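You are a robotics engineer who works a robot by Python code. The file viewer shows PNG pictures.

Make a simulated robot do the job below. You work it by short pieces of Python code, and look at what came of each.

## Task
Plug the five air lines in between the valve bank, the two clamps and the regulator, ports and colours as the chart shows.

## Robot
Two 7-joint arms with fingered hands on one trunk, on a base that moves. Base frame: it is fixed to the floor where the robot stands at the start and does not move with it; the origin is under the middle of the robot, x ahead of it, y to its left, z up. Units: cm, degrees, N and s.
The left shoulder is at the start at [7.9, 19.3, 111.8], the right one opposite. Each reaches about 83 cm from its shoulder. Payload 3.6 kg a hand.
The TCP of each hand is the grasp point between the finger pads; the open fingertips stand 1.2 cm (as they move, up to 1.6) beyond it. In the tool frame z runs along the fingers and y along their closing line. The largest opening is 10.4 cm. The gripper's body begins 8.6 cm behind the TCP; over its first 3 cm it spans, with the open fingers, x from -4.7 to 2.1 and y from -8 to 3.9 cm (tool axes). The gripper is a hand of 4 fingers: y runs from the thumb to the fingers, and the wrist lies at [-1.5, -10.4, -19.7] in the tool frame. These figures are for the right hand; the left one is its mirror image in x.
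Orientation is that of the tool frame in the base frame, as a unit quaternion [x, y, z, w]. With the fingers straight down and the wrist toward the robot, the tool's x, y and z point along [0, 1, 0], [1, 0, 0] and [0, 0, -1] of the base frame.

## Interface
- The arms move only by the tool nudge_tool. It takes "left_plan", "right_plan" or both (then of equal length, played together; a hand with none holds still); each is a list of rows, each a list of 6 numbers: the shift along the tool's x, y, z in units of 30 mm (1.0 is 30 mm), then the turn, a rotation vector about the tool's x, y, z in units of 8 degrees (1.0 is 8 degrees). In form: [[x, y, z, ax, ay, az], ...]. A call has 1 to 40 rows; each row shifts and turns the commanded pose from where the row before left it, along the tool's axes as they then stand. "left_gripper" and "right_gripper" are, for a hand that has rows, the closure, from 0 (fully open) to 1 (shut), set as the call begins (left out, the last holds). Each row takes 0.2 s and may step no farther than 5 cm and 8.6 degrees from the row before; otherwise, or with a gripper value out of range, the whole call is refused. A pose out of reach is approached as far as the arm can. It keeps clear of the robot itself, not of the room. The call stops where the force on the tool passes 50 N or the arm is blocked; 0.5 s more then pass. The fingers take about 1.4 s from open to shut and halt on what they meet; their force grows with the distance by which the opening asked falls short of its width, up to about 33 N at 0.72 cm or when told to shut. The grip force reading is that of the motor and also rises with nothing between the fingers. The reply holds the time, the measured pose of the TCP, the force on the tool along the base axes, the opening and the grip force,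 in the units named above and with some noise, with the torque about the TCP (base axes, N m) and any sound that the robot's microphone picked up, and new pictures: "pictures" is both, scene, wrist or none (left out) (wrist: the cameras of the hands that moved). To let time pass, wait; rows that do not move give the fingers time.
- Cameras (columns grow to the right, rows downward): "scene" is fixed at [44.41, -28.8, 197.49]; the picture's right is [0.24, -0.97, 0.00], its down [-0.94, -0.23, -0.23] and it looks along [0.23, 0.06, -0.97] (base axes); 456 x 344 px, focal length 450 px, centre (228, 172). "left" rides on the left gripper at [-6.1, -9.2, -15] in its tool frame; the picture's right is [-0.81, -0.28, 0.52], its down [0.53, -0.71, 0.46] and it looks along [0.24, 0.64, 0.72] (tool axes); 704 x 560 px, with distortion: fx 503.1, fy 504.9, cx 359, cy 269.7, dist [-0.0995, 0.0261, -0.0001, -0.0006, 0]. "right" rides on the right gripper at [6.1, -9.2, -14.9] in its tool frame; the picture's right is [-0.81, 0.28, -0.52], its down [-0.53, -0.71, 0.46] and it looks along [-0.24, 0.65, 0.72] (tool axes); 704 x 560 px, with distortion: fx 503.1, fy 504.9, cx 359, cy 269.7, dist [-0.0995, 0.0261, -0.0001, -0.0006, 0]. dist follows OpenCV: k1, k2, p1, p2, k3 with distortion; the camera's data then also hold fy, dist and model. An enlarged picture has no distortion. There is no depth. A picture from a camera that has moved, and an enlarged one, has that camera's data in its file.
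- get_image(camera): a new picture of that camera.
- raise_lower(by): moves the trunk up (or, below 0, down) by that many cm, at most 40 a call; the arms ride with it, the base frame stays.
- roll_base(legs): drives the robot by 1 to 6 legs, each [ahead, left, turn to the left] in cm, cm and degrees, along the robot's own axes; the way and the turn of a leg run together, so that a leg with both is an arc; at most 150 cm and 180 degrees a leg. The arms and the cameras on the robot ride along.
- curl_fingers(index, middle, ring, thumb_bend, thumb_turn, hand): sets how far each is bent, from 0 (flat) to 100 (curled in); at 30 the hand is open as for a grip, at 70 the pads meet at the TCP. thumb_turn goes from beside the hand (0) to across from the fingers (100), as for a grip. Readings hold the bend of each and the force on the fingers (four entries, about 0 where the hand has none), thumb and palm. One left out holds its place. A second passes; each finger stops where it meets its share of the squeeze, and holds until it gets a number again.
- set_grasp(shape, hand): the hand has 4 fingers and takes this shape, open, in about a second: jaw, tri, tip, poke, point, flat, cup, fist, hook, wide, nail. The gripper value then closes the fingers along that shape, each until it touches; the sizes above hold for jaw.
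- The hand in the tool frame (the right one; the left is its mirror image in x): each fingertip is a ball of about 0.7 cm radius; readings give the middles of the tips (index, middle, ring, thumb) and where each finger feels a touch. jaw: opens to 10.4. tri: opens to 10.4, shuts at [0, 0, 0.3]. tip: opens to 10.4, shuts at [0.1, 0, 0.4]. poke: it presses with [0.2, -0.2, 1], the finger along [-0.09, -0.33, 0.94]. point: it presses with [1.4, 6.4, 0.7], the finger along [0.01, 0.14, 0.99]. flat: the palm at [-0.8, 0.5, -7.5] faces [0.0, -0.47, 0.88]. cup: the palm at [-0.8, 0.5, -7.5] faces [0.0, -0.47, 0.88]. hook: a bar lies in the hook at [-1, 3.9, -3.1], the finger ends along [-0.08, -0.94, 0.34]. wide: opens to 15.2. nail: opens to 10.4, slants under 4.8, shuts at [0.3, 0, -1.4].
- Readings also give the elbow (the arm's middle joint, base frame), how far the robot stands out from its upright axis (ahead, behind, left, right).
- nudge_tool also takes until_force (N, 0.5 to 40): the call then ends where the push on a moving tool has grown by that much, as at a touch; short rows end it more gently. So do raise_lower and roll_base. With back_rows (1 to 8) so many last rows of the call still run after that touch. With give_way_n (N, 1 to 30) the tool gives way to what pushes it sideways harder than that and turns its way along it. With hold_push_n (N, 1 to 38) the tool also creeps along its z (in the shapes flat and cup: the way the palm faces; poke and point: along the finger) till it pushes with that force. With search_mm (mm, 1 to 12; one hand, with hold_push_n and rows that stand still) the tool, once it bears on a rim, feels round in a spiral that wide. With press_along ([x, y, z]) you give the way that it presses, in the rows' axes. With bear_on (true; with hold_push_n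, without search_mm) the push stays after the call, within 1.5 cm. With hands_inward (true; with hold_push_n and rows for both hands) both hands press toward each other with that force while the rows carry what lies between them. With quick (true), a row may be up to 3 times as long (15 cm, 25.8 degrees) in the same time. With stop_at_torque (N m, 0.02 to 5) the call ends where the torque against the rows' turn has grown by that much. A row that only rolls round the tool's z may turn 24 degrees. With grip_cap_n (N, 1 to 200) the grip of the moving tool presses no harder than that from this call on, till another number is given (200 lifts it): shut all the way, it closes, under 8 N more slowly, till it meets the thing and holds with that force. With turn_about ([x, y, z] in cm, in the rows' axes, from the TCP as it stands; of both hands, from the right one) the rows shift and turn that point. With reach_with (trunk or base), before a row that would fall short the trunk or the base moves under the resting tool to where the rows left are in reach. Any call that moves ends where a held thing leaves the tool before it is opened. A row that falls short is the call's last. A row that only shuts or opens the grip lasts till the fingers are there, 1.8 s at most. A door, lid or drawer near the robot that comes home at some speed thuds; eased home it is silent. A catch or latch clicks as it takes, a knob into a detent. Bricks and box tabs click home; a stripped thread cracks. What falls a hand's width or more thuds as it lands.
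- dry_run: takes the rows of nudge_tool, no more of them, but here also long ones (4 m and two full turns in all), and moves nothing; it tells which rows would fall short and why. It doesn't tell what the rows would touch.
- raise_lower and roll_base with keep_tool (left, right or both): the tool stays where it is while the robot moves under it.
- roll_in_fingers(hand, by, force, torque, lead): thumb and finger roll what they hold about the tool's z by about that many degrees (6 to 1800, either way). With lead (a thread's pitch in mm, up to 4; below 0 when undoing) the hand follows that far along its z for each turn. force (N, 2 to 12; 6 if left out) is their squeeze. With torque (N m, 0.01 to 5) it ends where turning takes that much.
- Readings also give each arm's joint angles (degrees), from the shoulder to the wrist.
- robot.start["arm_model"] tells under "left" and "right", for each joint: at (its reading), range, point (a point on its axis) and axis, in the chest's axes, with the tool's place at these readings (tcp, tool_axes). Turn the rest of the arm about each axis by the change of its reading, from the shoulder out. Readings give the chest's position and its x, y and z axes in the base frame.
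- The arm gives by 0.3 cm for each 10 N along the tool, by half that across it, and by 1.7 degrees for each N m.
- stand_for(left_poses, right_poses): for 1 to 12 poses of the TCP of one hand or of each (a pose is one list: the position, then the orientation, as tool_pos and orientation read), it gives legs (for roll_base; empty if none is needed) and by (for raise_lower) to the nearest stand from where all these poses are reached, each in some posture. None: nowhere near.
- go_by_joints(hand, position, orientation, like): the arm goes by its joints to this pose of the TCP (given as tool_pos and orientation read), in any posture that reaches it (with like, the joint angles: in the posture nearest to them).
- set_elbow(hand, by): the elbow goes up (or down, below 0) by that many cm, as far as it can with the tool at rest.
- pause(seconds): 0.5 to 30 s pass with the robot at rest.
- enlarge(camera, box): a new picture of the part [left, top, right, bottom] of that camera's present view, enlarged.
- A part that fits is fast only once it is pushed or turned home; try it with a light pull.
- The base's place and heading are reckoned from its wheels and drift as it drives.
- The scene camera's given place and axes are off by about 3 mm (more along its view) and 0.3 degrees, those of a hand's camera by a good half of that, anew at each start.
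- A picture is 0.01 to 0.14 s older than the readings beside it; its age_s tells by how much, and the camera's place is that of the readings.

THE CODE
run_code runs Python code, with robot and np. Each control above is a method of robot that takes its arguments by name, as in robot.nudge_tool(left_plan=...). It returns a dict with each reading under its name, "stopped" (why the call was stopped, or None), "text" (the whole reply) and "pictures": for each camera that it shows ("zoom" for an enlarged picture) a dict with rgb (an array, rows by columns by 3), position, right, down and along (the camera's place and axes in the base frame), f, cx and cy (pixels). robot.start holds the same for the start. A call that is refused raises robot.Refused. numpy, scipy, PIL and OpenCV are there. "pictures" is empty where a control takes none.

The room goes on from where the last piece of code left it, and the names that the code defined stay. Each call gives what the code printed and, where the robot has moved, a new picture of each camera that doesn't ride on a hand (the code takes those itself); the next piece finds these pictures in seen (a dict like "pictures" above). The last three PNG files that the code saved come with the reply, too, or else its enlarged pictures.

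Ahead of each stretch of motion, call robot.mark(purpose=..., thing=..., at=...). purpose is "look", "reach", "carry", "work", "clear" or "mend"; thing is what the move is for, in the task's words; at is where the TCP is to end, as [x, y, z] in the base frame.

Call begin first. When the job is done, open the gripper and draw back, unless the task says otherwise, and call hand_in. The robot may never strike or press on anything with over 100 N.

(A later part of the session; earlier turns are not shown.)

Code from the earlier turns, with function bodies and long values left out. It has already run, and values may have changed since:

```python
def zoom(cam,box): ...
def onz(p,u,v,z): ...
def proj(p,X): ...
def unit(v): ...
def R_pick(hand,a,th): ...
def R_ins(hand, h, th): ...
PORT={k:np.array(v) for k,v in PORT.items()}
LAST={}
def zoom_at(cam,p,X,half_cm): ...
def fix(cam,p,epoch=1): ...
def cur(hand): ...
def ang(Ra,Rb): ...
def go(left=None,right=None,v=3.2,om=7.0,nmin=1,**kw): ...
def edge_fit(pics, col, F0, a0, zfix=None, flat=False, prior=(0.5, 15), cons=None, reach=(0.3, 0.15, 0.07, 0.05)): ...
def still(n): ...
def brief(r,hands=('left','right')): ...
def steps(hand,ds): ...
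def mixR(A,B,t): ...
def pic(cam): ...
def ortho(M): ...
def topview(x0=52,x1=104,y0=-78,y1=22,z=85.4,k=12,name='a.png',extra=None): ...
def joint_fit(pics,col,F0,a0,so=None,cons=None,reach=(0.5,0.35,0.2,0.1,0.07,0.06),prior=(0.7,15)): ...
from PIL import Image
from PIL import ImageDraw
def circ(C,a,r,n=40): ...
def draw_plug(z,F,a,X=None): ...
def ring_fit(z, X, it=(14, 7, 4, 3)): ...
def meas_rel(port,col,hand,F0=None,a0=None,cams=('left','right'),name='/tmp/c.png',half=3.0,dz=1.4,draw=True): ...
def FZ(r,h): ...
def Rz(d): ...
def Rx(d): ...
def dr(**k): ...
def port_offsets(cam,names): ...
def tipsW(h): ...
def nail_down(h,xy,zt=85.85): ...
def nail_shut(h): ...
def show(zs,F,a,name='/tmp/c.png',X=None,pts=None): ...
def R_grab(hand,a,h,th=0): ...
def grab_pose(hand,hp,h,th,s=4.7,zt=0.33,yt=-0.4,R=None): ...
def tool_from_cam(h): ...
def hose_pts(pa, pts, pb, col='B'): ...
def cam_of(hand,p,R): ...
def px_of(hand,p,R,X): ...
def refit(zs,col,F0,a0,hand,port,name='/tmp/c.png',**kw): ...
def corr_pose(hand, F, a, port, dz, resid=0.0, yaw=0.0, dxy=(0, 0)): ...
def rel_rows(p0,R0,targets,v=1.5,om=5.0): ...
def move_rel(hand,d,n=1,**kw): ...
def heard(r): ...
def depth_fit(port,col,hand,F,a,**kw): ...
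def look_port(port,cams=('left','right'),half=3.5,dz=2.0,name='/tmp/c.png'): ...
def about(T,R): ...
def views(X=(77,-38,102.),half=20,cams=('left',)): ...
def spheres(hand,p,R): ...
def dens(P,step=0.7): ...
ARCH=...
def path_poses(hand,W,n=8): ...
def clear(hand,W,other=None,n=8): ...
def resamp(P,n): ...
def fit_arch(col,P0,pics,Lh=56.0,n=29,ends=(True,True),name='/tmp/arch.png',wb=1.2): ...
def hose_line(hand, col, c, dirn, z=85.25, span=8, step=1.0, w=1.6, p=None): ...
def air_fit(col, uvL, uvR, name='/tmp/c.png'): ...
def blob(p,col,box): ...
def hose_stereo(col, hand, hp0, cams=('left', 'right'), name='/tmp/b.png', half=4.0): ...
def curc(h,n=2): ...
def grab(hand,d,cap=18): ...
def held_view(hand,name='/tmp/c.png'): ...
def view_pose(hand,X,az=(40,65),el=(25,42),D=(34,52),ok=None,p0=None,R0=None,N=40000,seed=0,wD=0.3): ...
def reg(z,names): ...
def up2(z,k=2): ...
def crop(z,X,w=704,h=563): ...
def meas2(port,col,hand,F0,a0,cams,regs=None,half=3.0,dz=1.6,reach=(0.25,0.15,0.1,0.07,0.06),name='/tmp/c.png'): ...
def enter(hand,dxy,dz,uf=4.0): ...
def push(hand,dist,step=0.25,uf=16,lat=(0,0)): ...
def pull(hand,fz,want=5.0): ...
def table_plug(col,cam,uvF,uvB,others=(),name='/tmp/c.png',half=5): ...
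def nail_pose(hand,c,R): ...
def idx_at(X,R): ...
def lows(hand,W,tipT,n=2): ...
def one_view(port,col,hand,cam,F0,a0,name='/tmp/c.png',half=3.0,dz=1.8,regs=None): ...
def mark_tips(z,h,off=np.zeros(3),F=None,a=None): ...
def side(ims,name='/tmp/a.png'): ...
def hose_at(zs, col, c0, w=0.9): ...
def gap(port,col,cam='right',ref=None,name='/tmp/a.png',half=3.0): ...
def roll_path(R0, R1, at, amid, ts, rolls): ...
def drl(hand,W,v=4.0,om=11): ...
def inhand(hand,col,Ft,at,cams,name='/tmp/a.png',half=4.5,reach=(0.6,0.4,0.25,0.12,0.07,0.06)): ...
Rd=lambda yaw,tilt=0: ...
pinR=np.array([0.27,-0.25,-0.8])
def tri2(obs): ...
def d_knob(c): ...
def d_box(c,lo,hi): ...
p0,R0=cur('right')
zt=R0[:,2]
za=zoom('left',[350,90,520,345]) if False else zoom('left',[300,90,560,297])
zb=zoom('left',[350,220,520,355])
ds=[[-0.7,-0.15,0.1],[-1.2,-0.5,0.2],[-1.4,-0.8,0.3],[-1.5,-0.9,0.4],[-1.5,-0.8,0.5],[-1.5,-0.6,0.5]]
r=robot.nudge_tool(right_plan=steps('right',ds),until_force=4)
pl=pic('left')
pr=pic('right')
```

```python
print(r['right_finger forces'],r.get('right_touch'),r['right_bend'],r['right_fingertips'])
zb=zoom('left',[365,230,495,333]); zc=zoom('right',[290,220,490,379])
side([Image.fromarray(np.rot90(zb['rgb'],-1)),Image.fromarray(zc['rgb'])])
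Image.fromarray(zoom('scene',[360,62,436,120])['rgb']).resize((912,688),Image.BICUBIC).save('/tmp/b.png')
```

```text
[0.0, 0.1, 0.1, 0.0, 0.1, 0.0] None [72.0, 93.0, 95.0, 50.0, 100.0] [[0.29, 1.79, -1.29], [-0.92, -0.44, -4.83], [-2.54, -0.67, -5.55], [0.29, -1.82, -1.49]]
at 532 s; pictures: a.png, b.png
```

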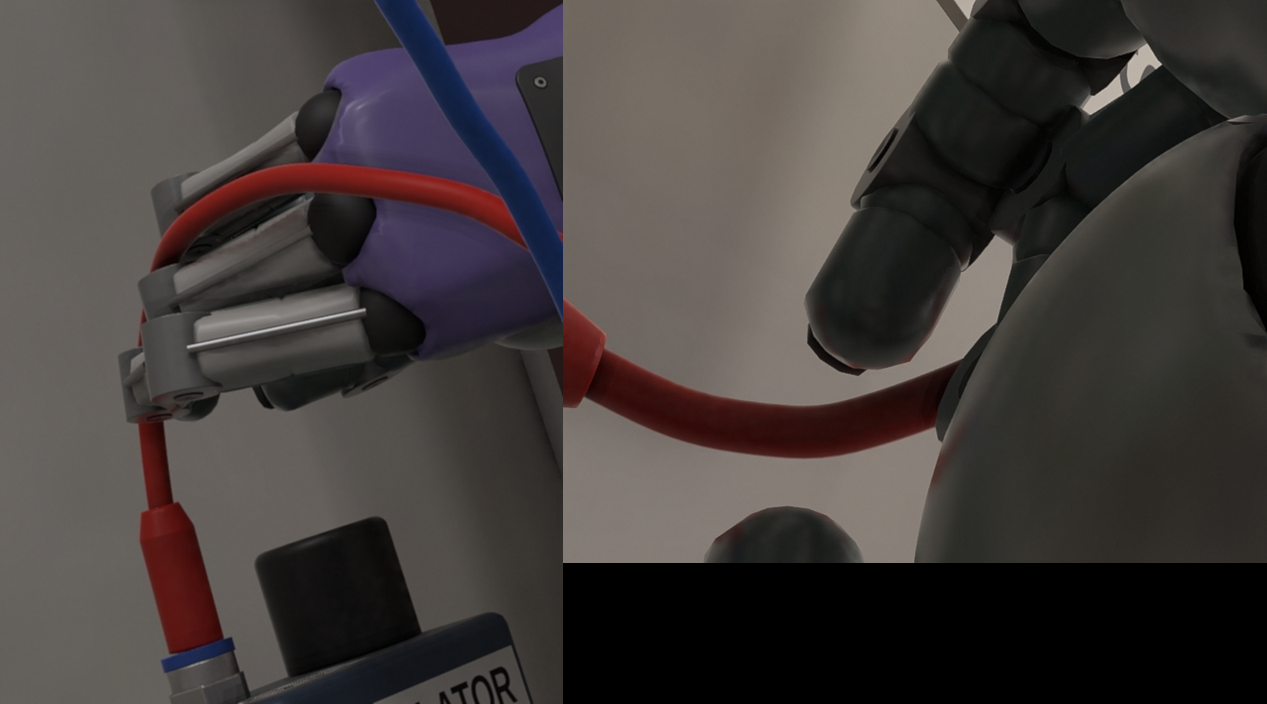

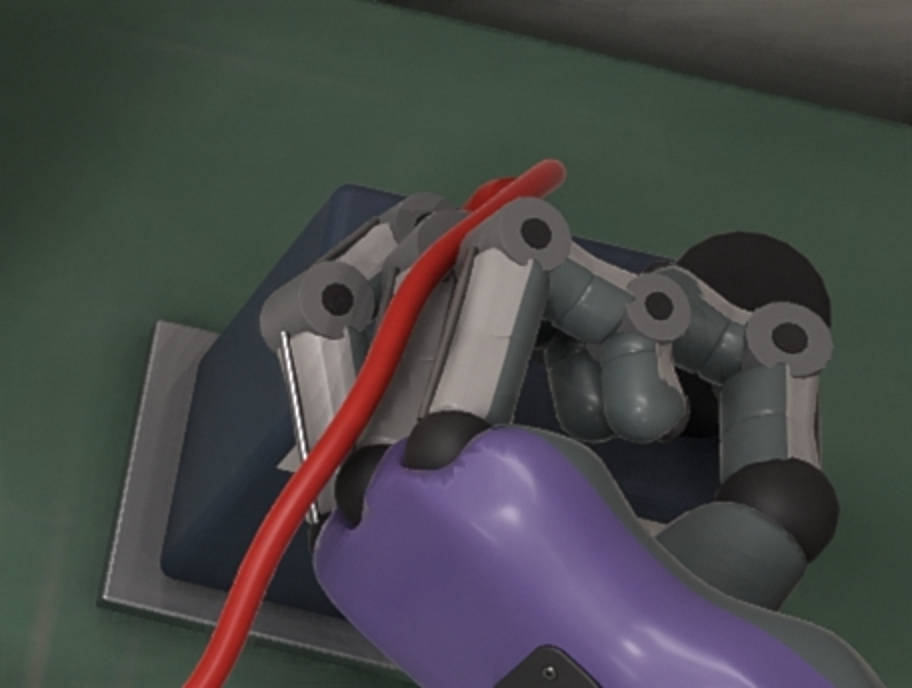

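```python
robot.mark(purpose='mend',thing='red hose wedged between two knuckles',at=[float(x) for x in cur('right')[0]])
r=robot.curl_fingers(middle=78,ring=100,hand='right'); brief(r,('right',)); print(r['right_bend'],r['right_fingertips'],r['right_finger forces'])
zb=zoom('left',[365,230,495,333]); zc=zoom('right',[200,220,490,451])
side([Image.fromarray(np.rot90(zb['rgb'],-1)),Image.fromarray(zc['rgb'])])
Image.fromarray(zoom('scene',[360,62,436,120])['rgb']).resize((912,688),Image.BICUBIC).save('/tmp/b.png')
```

```text
stopped: None t 534.5 []
  right [98.08, -59.29, 101.85] [0.047, 0.735, -0.002, 0.677] F [1.2, 0.5, -0.6] [0.55, -0.36, -0.92] T [-0.03, 0.01, 0.0] open 2.1 grip 0.0 q [67.3, 13.3, 1.2, 57.2, 83.9, -43.6, -155.5] elb [49.48, -63.53, 101.52]
[72.0, 83.0, 100.0, 50.0, 100.0] [[0.29, 1.79, -1.29], [-0.93, -0.97, -2.53], [-2.54, -0.89, -6.3], [0.29, -1.82, -1.49]] [0.0, 0.0, 0.0, 0.1, 0.1, 0.0]
at 534 s; pictures: scene, a.png, b.png
```

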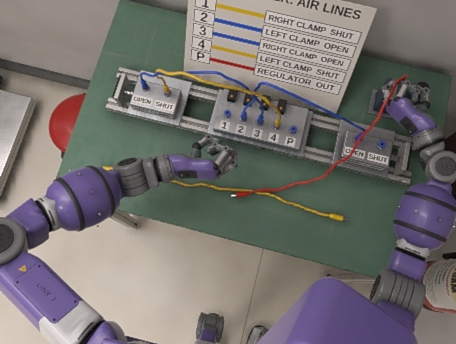

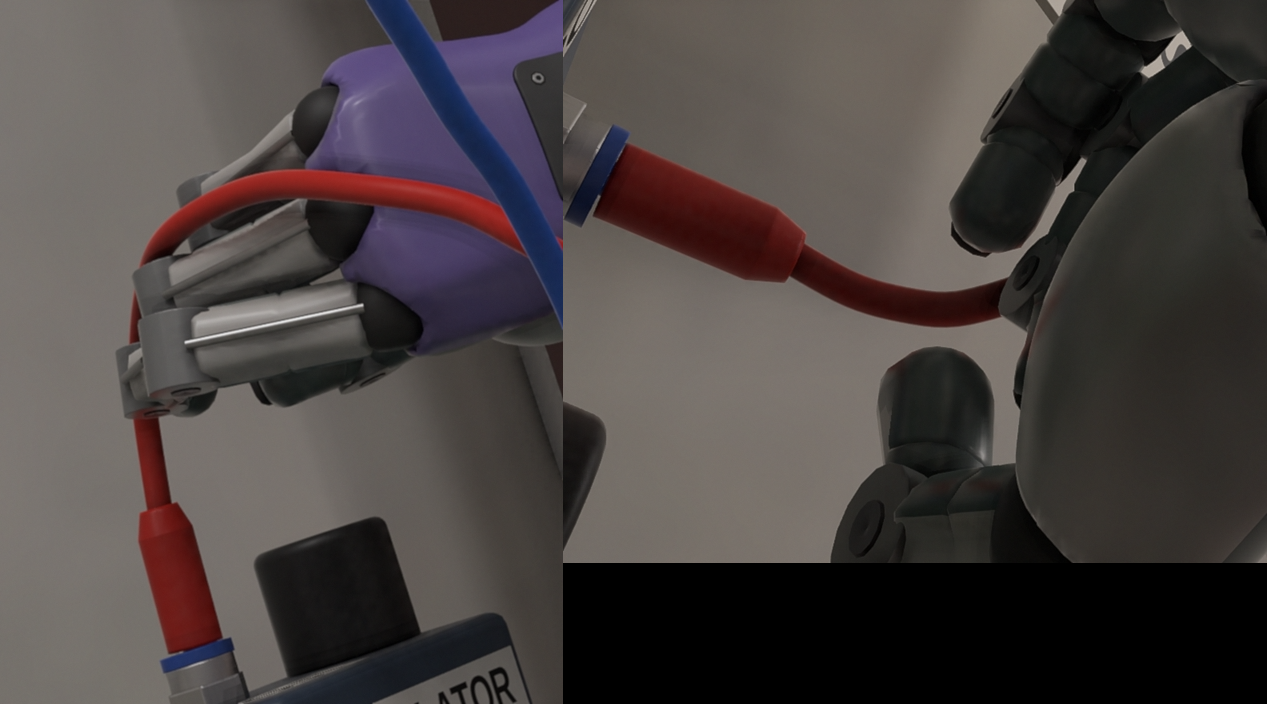

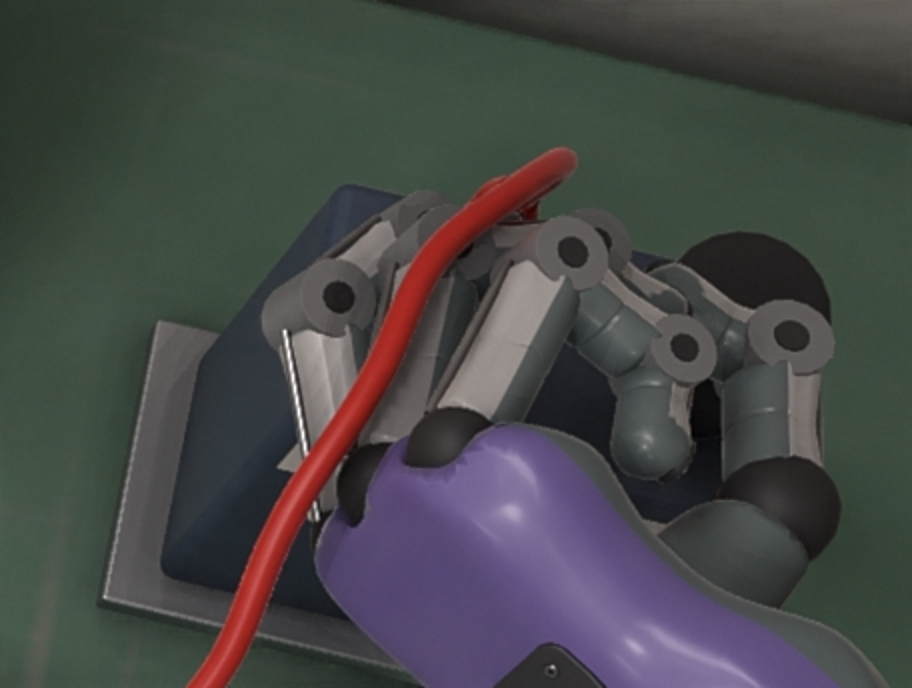

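```python
p0,R0=cur('right')
robot.mark(purpose='clear',thing='red air line at REGULATOR OUT',at=[float(x) for x in p0+[-7,-5.5,1]])
ds=[[-0.6,-0.5,0],[-1.0,-0.9,0],[-1.3,-1.1,0.1],[-1.4,-1.1,0.2],[-1.4,-1.0,0.3],[-1.4,-0.9,0.4]]
r=robot.nudge_tool(right_plan=steps('right',ds),until_force=3.5); brief(r,('right',))
pl=pic('left'); pr=pic('right'); side([Image.fromarray(pl['rgb']),Image.fromarray(pr['rgb'])])
raw=topview(name='b.png',x1=110)
```

```text
stopped: None t 538.6 []
  right [90.85, -64.82, 103.1] [0.047, 0.735, -0.002, 0.677] F [0.4, -0.4, -0.3]  T [0.02, -0.01, 0.05] open 2.07 grip 0.1 q [53.8, 21.7, 5.4, 78.5, 84.1, -48.0, -143.8] elb [43.3, -67.94, 98.1]
at 539 s; pictures: scene, a.png, b.png
```

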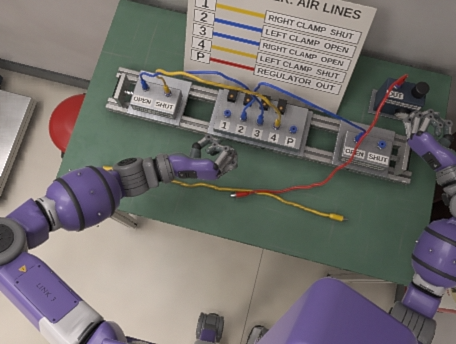

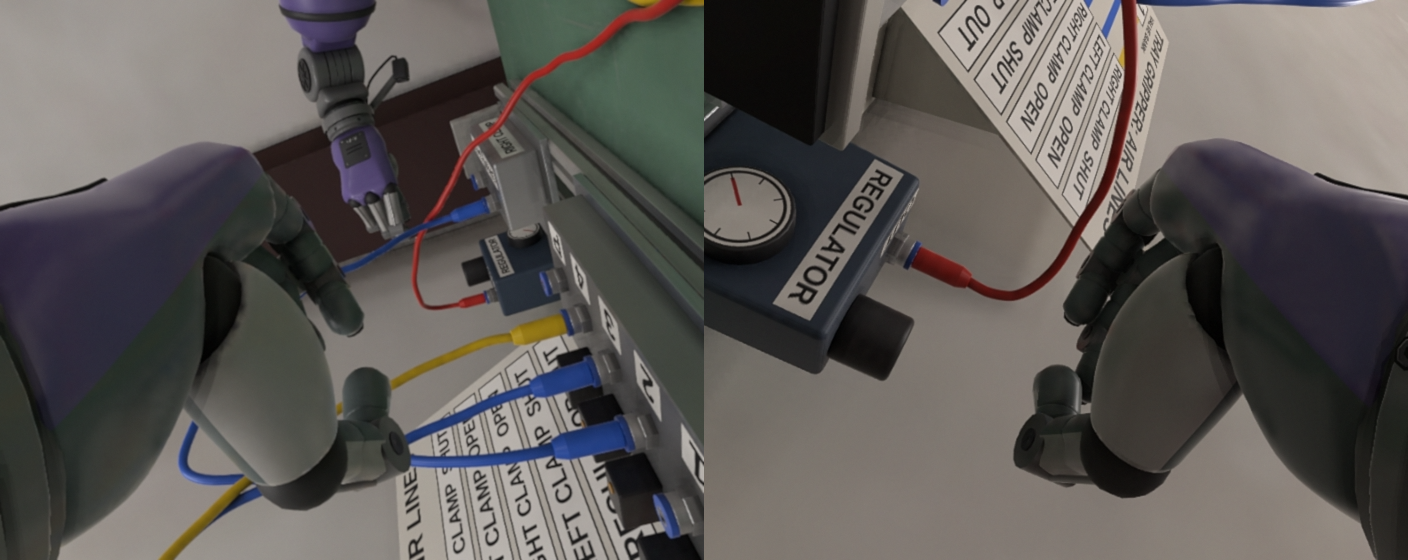

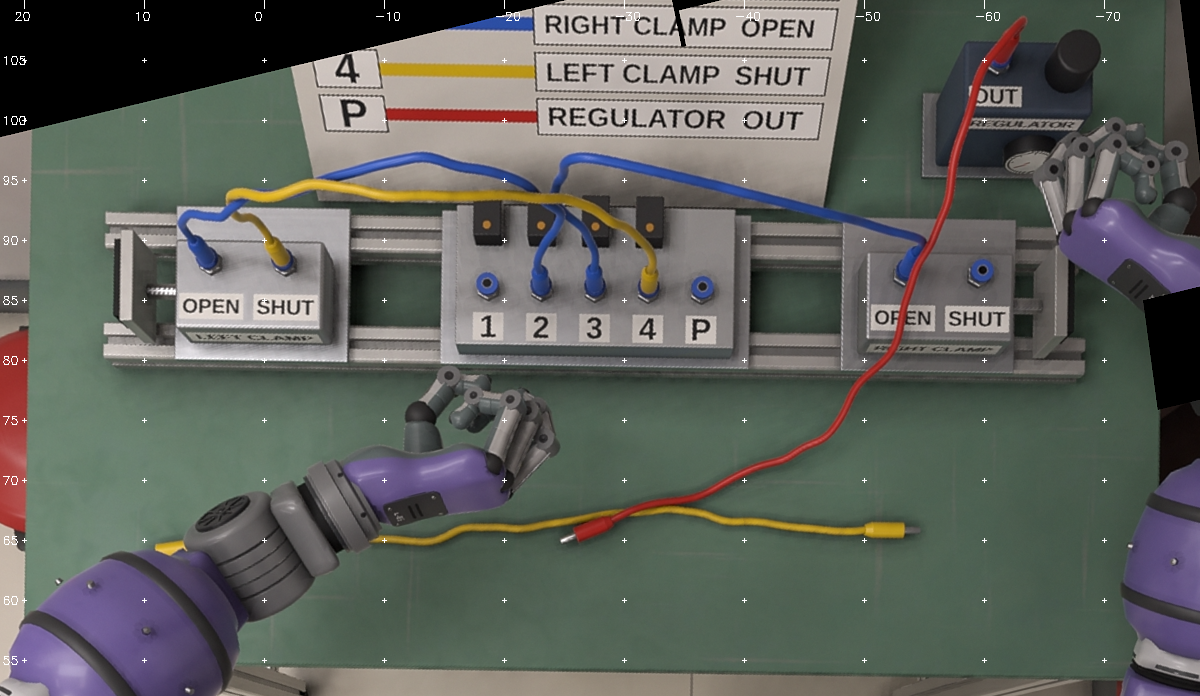

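```python
ps=pic('scene'); zs1=fix('scene',zoom('scene',[215,60,443,232]))
uvF=proj(ps,np.array([65.3,-25.8,85.5])); uvB=proj(ps,np.array([66.5,-28.7,85.5]))
FR,aR,zs=table_plug('R','scene',uvF,uvB,half=6)
Image.fromarray(up2(zs[0],3)['rgb']).save('/tmp/a.png')
print(hose_line('scene','R',FR-7*aR,aR,span=4,p=zs[0],z=85.9)); print(hose_line('scene','Y',[67,-29],[0,1],span=7,p=zs[0]))
g=np.array([PORT['REG'],PORT['REG']+[0,0,4.5],[98,-57,104],[93,-54,104],[87,-52.5,102],[81,-49.5,97],[76,-46,92],[72,-42,88.5],[68.5,-35,86.3],[66.7,-29,85.9],FR])
ARCH['R']=fit_arch('R',g,[pr,ps,zs1,pl],Lh=60,ends=(True,False),name='/tmp/b.png'); print(np.round(ARCH['R'],1).tolist())
g=ARCH['B1'].copy(); g[:,0]+=4*np.sin(np.linspace(0,np.pi,len(g)))
ARCH['B1']=fit_arch('B',g,[pr,ps,zs1,pl],Lh=60,name='/tmp/B1.png'); print(np.round(ARCH['B1'][::2],1).tolist())
```

```text
plug [ 65.28 -25.87  85.53] [-0.39  0.92 -0.  ] yaw 113
[[ -4.    68.62 -36.4    0.6 ]
 [ -3.    68.3  -35.45   0.6 ]
 [ -2.    68.12 -34.44   0.66]
 [ -1.    67.98 -33.42   0.72]
 [  0.    67.83 -32.39   0.66]
 [  1.    67.6  -31.4    0.66]
 [  2.    67.28 -30.45   0.6 ]
 [  3.    66.85 -29.55   0.62]
 [  4.    66.4  -28.65   1.  ]]
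[[ -7.    67.22 -36.     0.66]
 [ -6.    67.36 -35.     0.66]
 [ -5.    67.49 -34.     0.64]
 [ -4.    67.44 -33.     0.58]
 [ -3.    67.28 -32.     0.54]
 [ -2.    67.11 -31.     0.36]
 [  0.    67.28 -29.     0.42]
 [  1.    67.14 -28.     0.46]
 [  2.    66.86 -27.     0.62]
 [  3.    66.63 -26.     0.68]
 [  4.    66.48 -25.     0.66]
 [  5.    66.35 -24.     0.64]
 [  6.    66.17 -23.     0.68]
 [  7.    65.97 -22.     0.68]]
[[99.6, -58.3, 96.3], [99.6, -58.4, 98.4], [99.2, -58.4, 100.5], [98.3, -57.8, 102.2], [96.8, -56.6, 103.1], [95.2, -55.3, 103.4], [93.2, -54.4, 103.2], [91.2, -53.8, 102.9], [89.2, -53.4, 102.2], [87.3, -53.1, 101.3], [85.5, -52.7, 100.3], [83.7, -52.0, 99.1], [82.1, -51.4, 97.9], [80.5, -50.9, 96.5], [78.9, -50.5, 95.1], [77.5, -49.7, 93.7], [76.3, -48.8, 92.3], [75.0, -47.7, 90.9], [73.6, -46.6, 89.7], [72.5, -45.2, 88.6], [71.6, -43.4, 87.7], [70.9, -41.5, 87.0], [70.2, -39.6, 86.5], [69.4, -37.6, 86.0], [68.7, -35.6, 85.7], [68.2, -33.6, 85.4], [67.8, -31.5, 85.1], [67.2, -29.4, 84.9], [66.7, -27.3, 84.6]]
[[83.6, -27.7, 92.7], [83.5, -27.7, 97.0], [83.6, -27.3, 101.2], [83.4, -26.1, 105.4], [83.5, -25.3, 109.7], [83.0, -26.0, 113.9], [82.1, -28.8, 116.8], [81.4, -32.9, 116.4], [81.5, -36.7, 114.2], [81.8, -40.1, 111.6], [82.2, -43.5, 108.8], [82.8, -46.6, 105.8], [83.5, -49.4, 102.6], [84.1, -51.2, 98.8], [84.4, -51.7, 94.5]]
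at 539 s; pictures: c.png, a.png
```

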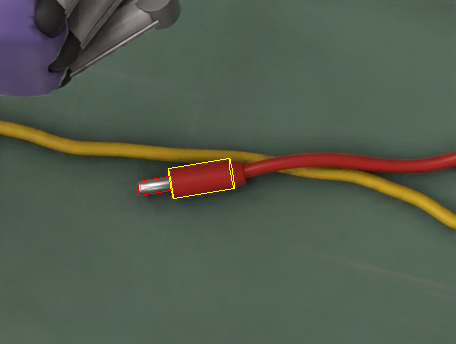

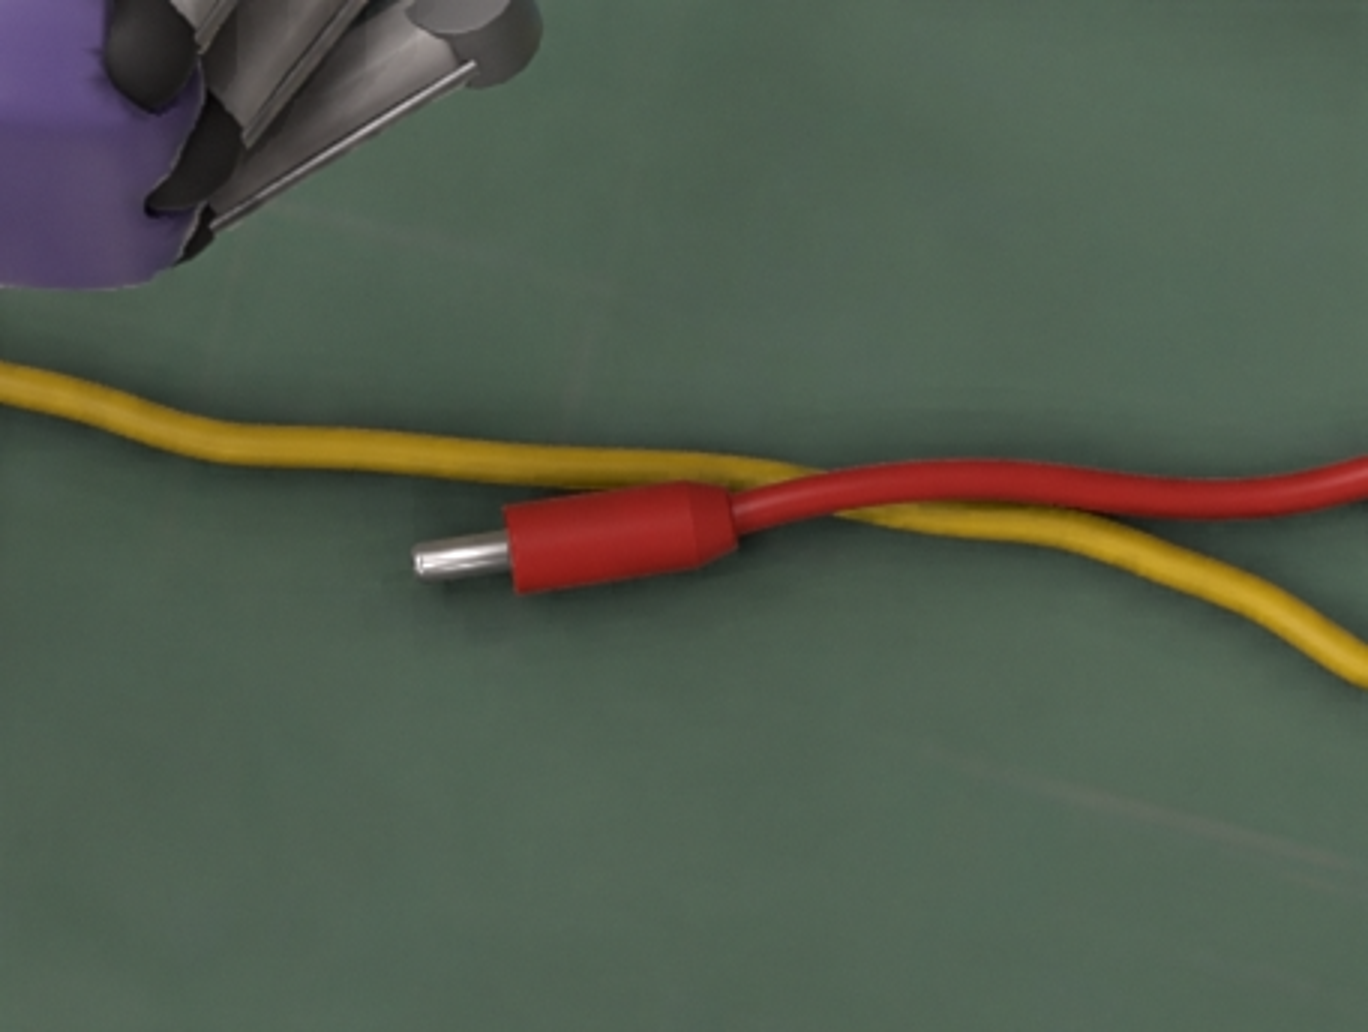

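```python
aH=unit([-0.38,0.92,0]); RT=R_pick('left',aH,6); CPr=np.array([67.2,-30.3,86.3])
hov=nail_pose('right',CPr+[0,0,3.4],RT); pk=nail_pose('right',CPr,RT)
p0,R0=cur('right'); print(ang(R0,RT))
Wp=[(np.array([80,-64.5,105.]),mixR(R0,RT,0.15)),(np.array([70.5,-54,101.]),mixR(R0,RT,0.55)),(np.array([67.3,-38,94.]),mixR(R0,RT,0.92)),(hov,RT)]
pl0,Rl0=cur('left'); Wl=[(pl0+[-1.5,6,0],Rl0)]
print([(n,np.round(np.r_[px_of('left',*Wl[0],PORT[n])[0],px_of('left',*Wl[0],PORT[n])[1:]])) for n in('P',)])
FtR=np.array([4.95,-0.3,-0.2]); atR=unit([0.985,-0.05,0.16])
RI=R_ins('left',-22,9); pI=PORT['P']+[0,0,2.4]-RI@(FtR+1.4*atR)
Rs=roll_path(RT,RI,atR,unit([-0.15,0.7,-0.7]),[0.15,0.45,0.78,0.97],[0.1,0.4,0.75,0.95])
pins=[np.array(v) for v in([68.5,-31,93.5],[72.5,-33,98.5],[76.5,-35,100.7],[80,-36.6,101.2])]
Wc=[(pk+[0,0,4],RT)]+[(q-R@pinR,R) for q,R in zip(pins,Rs)]+[(pI,RI)]
for p,R in Wp+Wc: 
    w=p+R@[-1.5,-10.4,-19.7]; print(p,'tip',p+R@(FtR+1.4*atR),'wrist',w,'d %.0f'%np.linalg.norm(w-[28.3,-56.1,111.8]),'cam',p+R@[6.1,-9.6,-15.8],'z',R[:,2])
drl('right',Wp+[(pk,RT)]+Wc+[(pI-[0,0,5],RI)])
_=clear('right',Wp[:3],other=Wl[0]); _=clear('right',Wp+[(pk,RT)]+Wc+[(pI-[0,0,4.0],RI)],other=Wl[0])
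```

```text
105.33445611356834
[('P', array([528., 259.,  56.,   6.,  41.]))]
roll -96.37940091989492
[ 80.  -64.5 105. ] tip [ 78.29 -63.45  98.99] wrist [ 59.62 -71.73 110.56] d 35 cam [ 61.48 -69.89 102.39] z [ 0.94 -0.16 -0.3 ]
[ 70.5 -54.  101. ] tip [ 66.87 -50.19  97.46] wrist [ 53.67 -58.71 114.9 ] d 26 cam [ 52.28 -54.   107.87] z [ 0.57 -0.2  -0.8 ]
[ 67.3 -38.   94. ] tip [ 64.16 -32.49  93.9 ] wrist [ 57.38 -44.42 112.95] d 31 cam [ 54.98 -37.16 109.05] z [ 0.07  0.02 -1.  ]
[ 67.25 -30.42  88.33] tip [ 64.5  -24.74  88.97] wrist [ 58.99 -37.67 107.76] d 36 cam [ 56.69 -30.   104.68] z [-0.04  0.1  -0.99]
[ 67.25 -30.42  88.93] tip [ 64.5  -24.74  89.57] wrist [ 58.99 -37.67 108.36] d 36 cam [ 56.69 -30.   105.28] z [-0.04  0.1  -0.99]
[ 68.99 -31.21  92.8 ] tip [ 66.59 -25.4   91.94] wrist [ 55.65 -35.18 110.26] d 34 cam [ 54.75 -27.98 105.68] z [ 0.22 -0.05 -0.98]
[ 73.32 -33.23  98.26] tip [ 71.44 -28.31  94.72] wrist [ 52.73 -36.6  106.21] d 32 cam [ 54.1  -30.71 100.12] z [ 0.73 -0.18 -0.65]
[ 77.35 -34.85 100.88] tip [ 76.1  -32.63  95.07] wrist [ 57.92 -45.8  101.95] d 33 cam [ 60.26 -41.84  94.71] z [ 0.98  0.04 -0.2 ]
[ 80.72 -36.12 101.37] tip [ 79.89 -36.38  95.09] wrist [ 65.46 -52.01 105.01] d 38 cam [ 67.74 -49.96  97.  ] z [ 0.94  0.3  -0.14]
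[ 84.22 -35.33 101.32] tip [ 83.46 -36.04  95.07] wrist [ 70.29 -52.18 105.89] d 43 cam [ 72.46 -50.44  97.77] z [ 0.92  0.37 -0.16]
rows at waypoints [3, 7, 12, 15, 16, 17, 19, 23, 27, 30, 31, 33] DRY: every row is in reach
right fingertips at the last pose, as now bent (base frame): [[82.4, -34.2, 96.3], [83.6, -36.5, 97.5], [79.2, -38.3, 99.8], [83.5, -37.6, 96.3]]
CLEAR right {'B1': (8.6, 'idxK', 0.38, [84.0, -51.0, 101.0]), 'Y2': (11.7, 'midK', 3.0, [83.0, -32.0, 97.0]), 'B2': (15.9, 'idxM', 3.0, [81.0, -25.0, 107.0]), 'R': (6.0, 'idxK', 0.12, [89.0, -53.0, 102.0]), 'left': (15.3, 'idxM', 3.0, [68.0, -18.0, 102.0])}
CLEAR right {'B1': (3.8, 'thMCP', 11.0, [83.0, -47.0, 106.0]), 'Y2': (0.9, 'index', 11.88, [83.0, -32.0, 97.0]), 'B2': (7.1, 'midK', 11.0, [82.0, -25.0, 105.0]), 'R': (-0.1, 'index', 5.0, [67.0, -29.0, 85.0]), 'left': (8.4, 'idxM', 7.25, [68.0, -18.0, 102.0])}
at 539 s; pictures: scene
```

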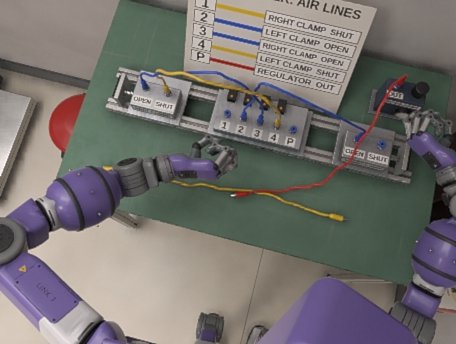

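```python
if dr(right=Wp,left=Wl):
    robot.mark(purpose='reach',thing='red air line, loose end',at=[float(x) for x in pk])
    r=go(right=Wp,left=Wl,right_gripper=0.83); print(r['right_shape'],r['right_bend'],r['right_fingertips'],tipsW('right'))
    pr=pic('right'); pl=pic('left'); zr=zoom_at('right',pr,FR-3.0*aR,4.5)
    out=edge_fit([zr],'R',FR+[0,0,0.1],aR,prior=(0.4,10),reach=(0.5,0.3,0.15,0.07,0.05)); FRr,aRr=np.array(out[0]),unit(np.array(out[1])); print('right cam',FRr,aRr,out[3])
    side([mark_tips(zr,'right',F=FRr,a=aRr),Image.fromarray(pl['rgb'])])
```

```text
DRY: every row is in reach
stopped: None t 543.2 []
  left [72.17, -15.86, 101.78] [0.767, -0.093, 0.608, 0.184] F [0.7, 0.1, 1.0]  T [0.0, -0.01, 0.02] open 1.7 grip 0.1 q [112.8, 77.7, -120.1, 106.2, -150.5, -37.9, 146.9] elb [36.23, 12.32, 119.8]
  right [67.16, -30.27, 88.54] [0.556, 0.829, 0.03, -0.044] F [0.9, 0.4, 0.7]  T [0.0, 0.0, 0.01] open 1.8 grip 0.0 q [55.8, 10.3, -49.6, 108.5, 17.0, -85.6, 36.4] elb [44.42, -59.82, 96.16]
   left err [-0.19 -0.11  0.03] 0.0 rows 21
   right err [-0.09  0.15  0.21] 0.19 rows 21
nail [72.0, 93.0, 95.0, 50.0, 100.0] [[0.31, 1.55, -1.32], [-0.94, -0.36, -4.67], [-2.49, -0.74, -5.49], [0.28, -1.69, -1.47]] [array([ 68.53, -29.53,  89.89]), array([ 67.37, -31.73,  93.08]), array([ 67.63, -33.38,  93.73]), array([ 65.55, -30.8 ,  90.03])]
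right cam [ 65.8  -25.98  85.19] [-0.37  0.93 -0.02] 11.9
at 543 s; pictures: scene, a.png
```

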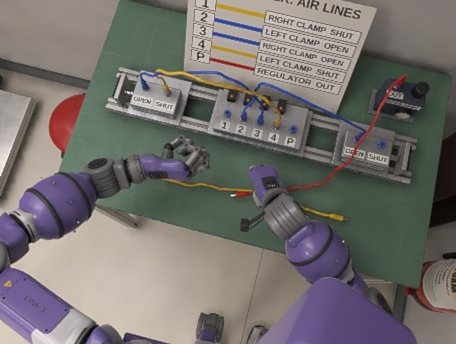

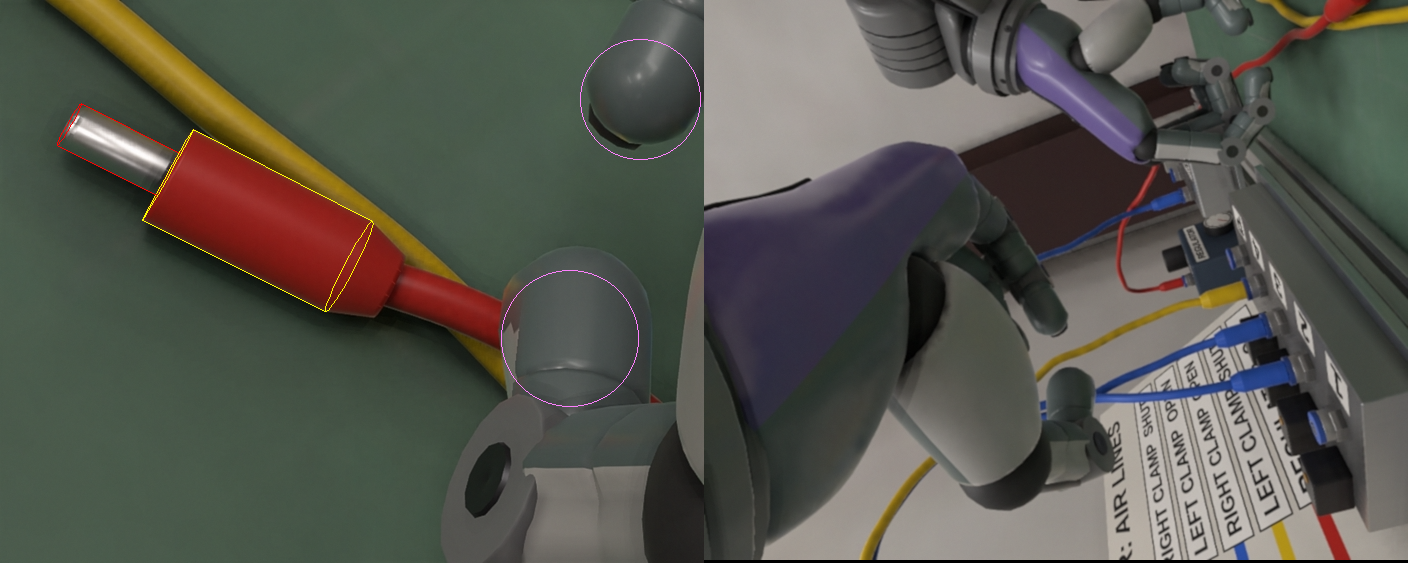

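```python
zl=zoom('left',[520,0,704,146]); zsn=up2(zoom_at('scene',pic('scene'),FR-1.5*aR,4),2)
out=joint_fit([zr,zl,zsn],'R',FR+[0.2,-0.1,0.1],aR,so=[1e-3,0.15,0.15],reach=(0.4,0.25,0.12,0.07,0.06)); F,a=out[0],unit(out[1]); print(F,a,out[4],out[5])
pts=[F-s*a for s in(4.0,4.75,5.5)]
show(out[3],F,a,'/tmp/a.png',pts=pts); print(pts)
```

```text
[ 65.74 -26.    85.3 ] [-0.38  0.92  0.  ] [[-0.    0.  ]
 [-0.52  0.01]
 [-0.25  0.35]] 56.3
[array([ 67.27, -29.69,  85.3 ]), array([ 67.56, -30.38,  85.3 ]), array([ 67.85, -31.07,  85.3 ])]
at 543 s; pictures: none, as the robot has not moved
```

View /tmp/a.png

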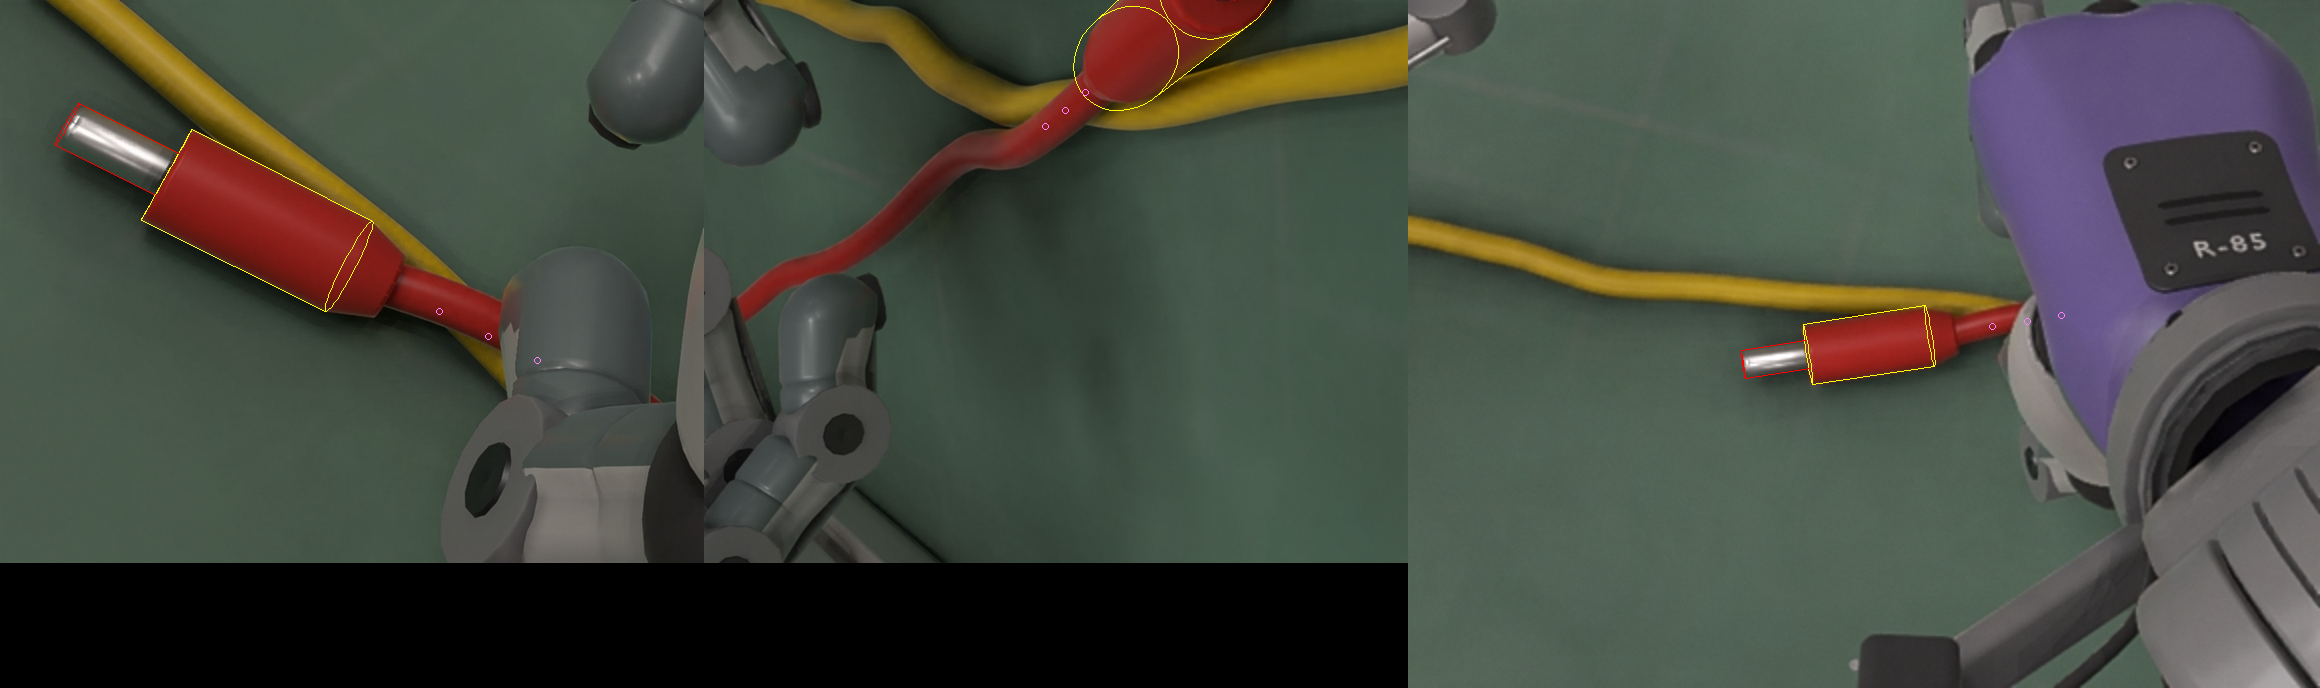

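```python
print('right cam', onz(zr,470,310,85.85), 'F', onz(zr,167,174,85.6))
print('scene', onz(zsn,2000-1408,322,85.85)+[0.2,-0.25,0])
print('left', onz(zl,1070-704,104,85.85), 'yellow under', onz(zl,1075-704,108,85.25))
print('tri', tri2([(zr,(470,310)),(zl,(1062-704,111))]))
im=mark_tips(zl,'right'); side([im])
```

```text
right cam [ 67.31 -29.95  85.85] F [ 65.6  -26.05  85.6 ]
scene [ 67.08 -29.9   85.85]
left [ 67.27 -30.3   85.85] yellow under [ 67.66 -31.64  85.25]
tri [ 67.21 -29.94  86.09]
at 543 s; pictures: a.png
```

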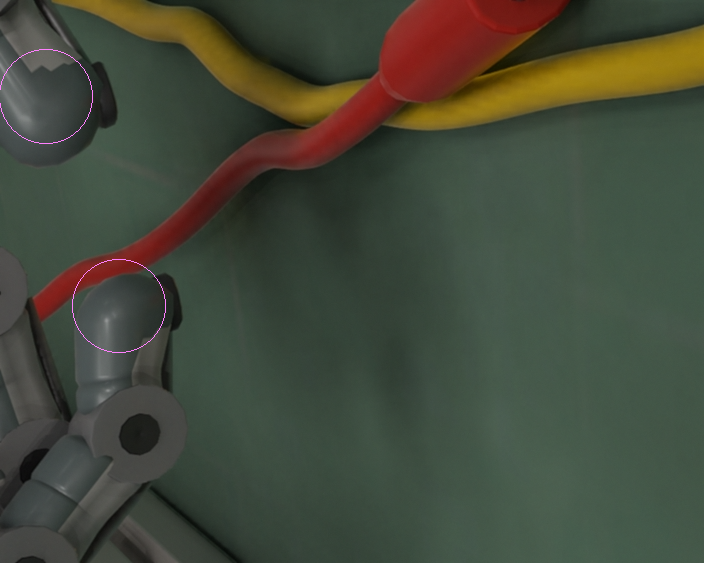

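```python
T=tipsW('right'); c=(T[0]+T[3])/2; pc=curc('right',2)[0]-cur('right')[0]; print(pc)
dv=np.array([67.48-c[0],-30.3-c[1],86.33-c[2]]); print(dv)
ds=[[dv[0]*.5,dv[1]*.5,dv[2]*.3],[dv[0]*.4,dv[1]*.4,dv[2]*.3],[dv[0]*.1,dv[1]*.1,dv[2]*.22],[0,0,dv[2]*.12],[0,0,dv[2]*.06]]
r=robot.nudge_tool(right_plan=steps('right',ds),until_force=2.5); brief(r,('right',)); print(tipsW('right'))
zl=zoom('left',[550,0,680,103]); zr=zoom('right',[200,260,440,451]); side([mark_tips(zr,'right'),mark_tips(zl,'right')])
```

```text
[ 0.01 -0.04 -0.06]
[ 0.44 -0.14 -3.63]
stopped: None t 545.2 []
  right [67.78, -30.45, 84.77] [0.556, 0.83, 0.03, -0.044] F [-0.2, 0.2, -0.6]  T [0.0, 0.01, -0.06] open 1.8 grip 0.0 q [53.2, 11.0, -50.4, 103.9, 15.4, -78.9, 35.2] elb [43.16, -60.12, 95.54]
[array([ 69.15, -29.71,  86.12]), array([ 67.99, -31.91,  89.31]), array([ 68.26, -33.56,  89.96]), array([ 66.17, -30.98,  86.26])]
at 545 s; pictures: scene, a.png
```

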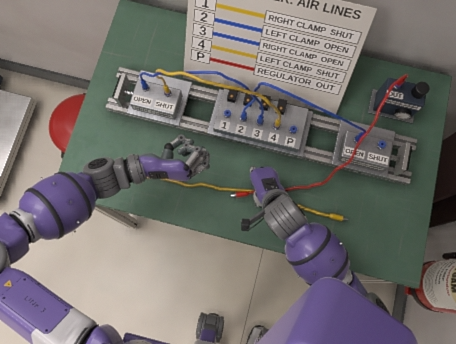

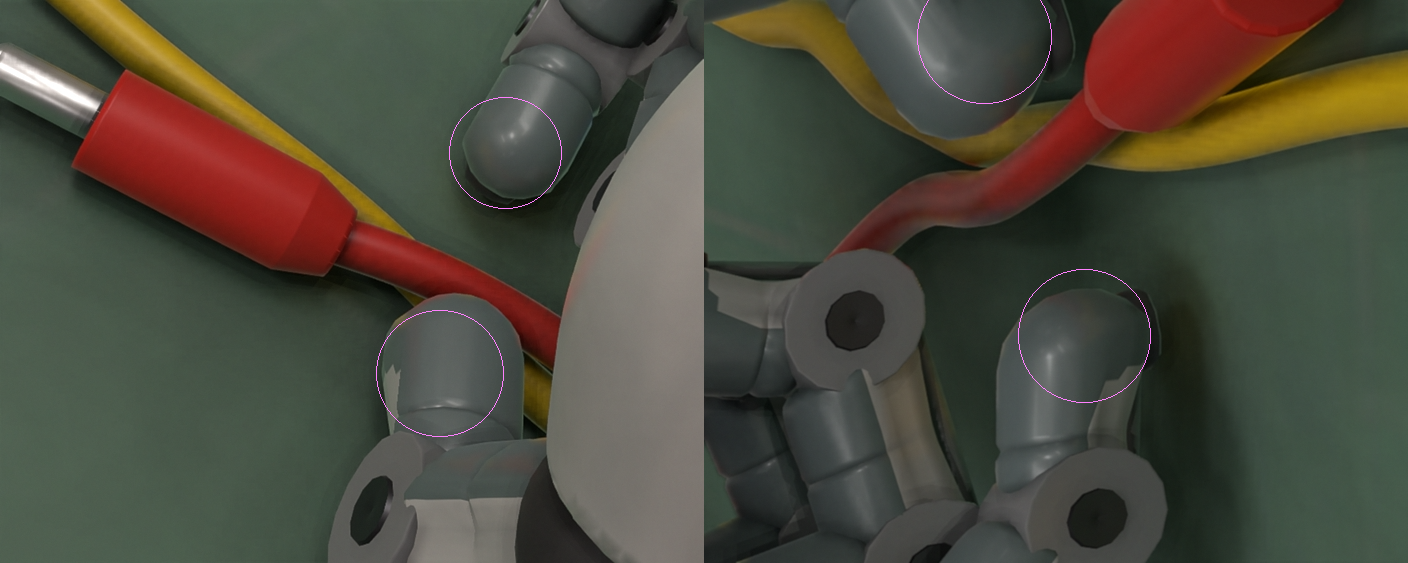

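```python
p,R=curc('right',4); print(p); T=[p+R@np.array(t) for t in LAST['right_fingertips']]; print(T[0],T[3])
im=Image.fromarray(zl['rgb']); d=ImageDraw.Draw(im)
for X,col in(([67.45,-30.3,85.9],(255,255,255)),([67.45,-30.3,85.25],(0,0,0)),(T[0]-[0,0,.73],(0,255,255)),(T[3]-[0,0,.73],(0,255,255)),((T[0]+T[3])/2-[0,0,.73],(0,255,0))):
    u,v=proj(zl,np.array(X)); d.ellipse([u-4,v-4,u+4,v+4],fill=col)
im2=Image.fromarray(zr['rgb']); d=ImageDraw.Draw(im2)
for X,col in(([67.45,-30.3,85.9],(255,255,255)),([67.45,-30.3,85.25],(0,0,0)),(T[0]-[0,0,.73],(0,255,255)),(T[3]-[0,0,.73],(0,255,255)),((T[0]+T[3])/2-[0,0,.73],(0,255,0))):
    u,v=proj(zr,np.array(X)); d.ellipse([u-4,v-4,u+4,v+4],fill=col)
side([im2,im])
```

```text
[ 67.77 -30.59  84.79]
[ 69.14 -29.85  86.13] [ 66.16 -31.12  86.28]
at 545 s; pictures: a.png
```

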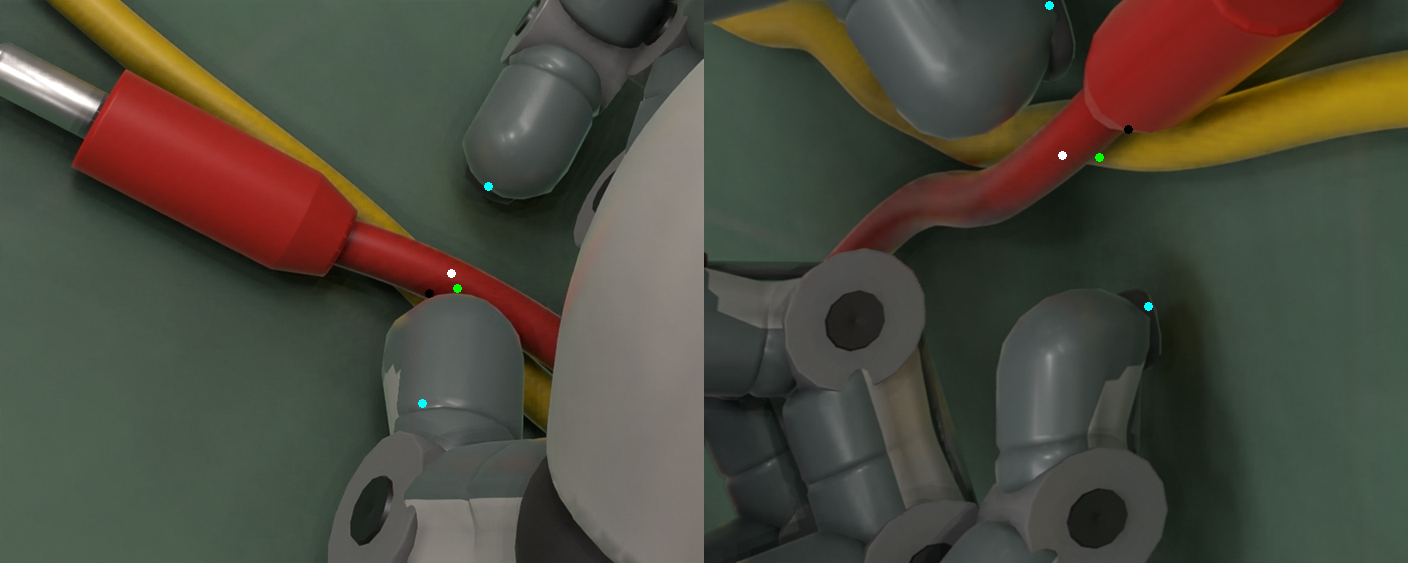

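```python
r=move_rel('right',[-0.1,0.2,0.1]); 
r=robot.nudge_tool(right_plan=still(3),right_gripper=1.0,grip_cap_n=5); brief(r,('right',)); print(r['right_fingertips'],tipsW('right'))
zl=zoom('left',[550,0,680,103]); zr=zoom('right',[200,260,440,451]); side([Image.fromarray(zr['rgb']),Image.fromarray(zl['rgb'])])
```

```text
stopped: None t 547.6 []
  right [67.59, -30.3, 84.87] [0.556, 0.829, 0.03, -0.044] F [0.0, -0.4, 0.7] [-0.21, -0.31, 0.77] T [0.02, 0.01, 0.0] open 0.0 grip 4.4 q [53.2, 10.7, -50.5, 104.2, 15.1, -79.2, 35.4] elb [43.45, -60.06, 95.52]
[[0.44, 0.52, -1.33], [-0.8, -0.33, -5.34], [-2.47, -0.68, -6.02], [0.34, -1.13, -1.41]] [array([ 67.96, -29.83,  86.24]), array([ 67.8 , -31.69,  90.09]), array([ 68.13, -33.42,  90.59]), array([ 66.47, -30.56,  86.31])]
at 548 s; pictures: scene, a.png
```

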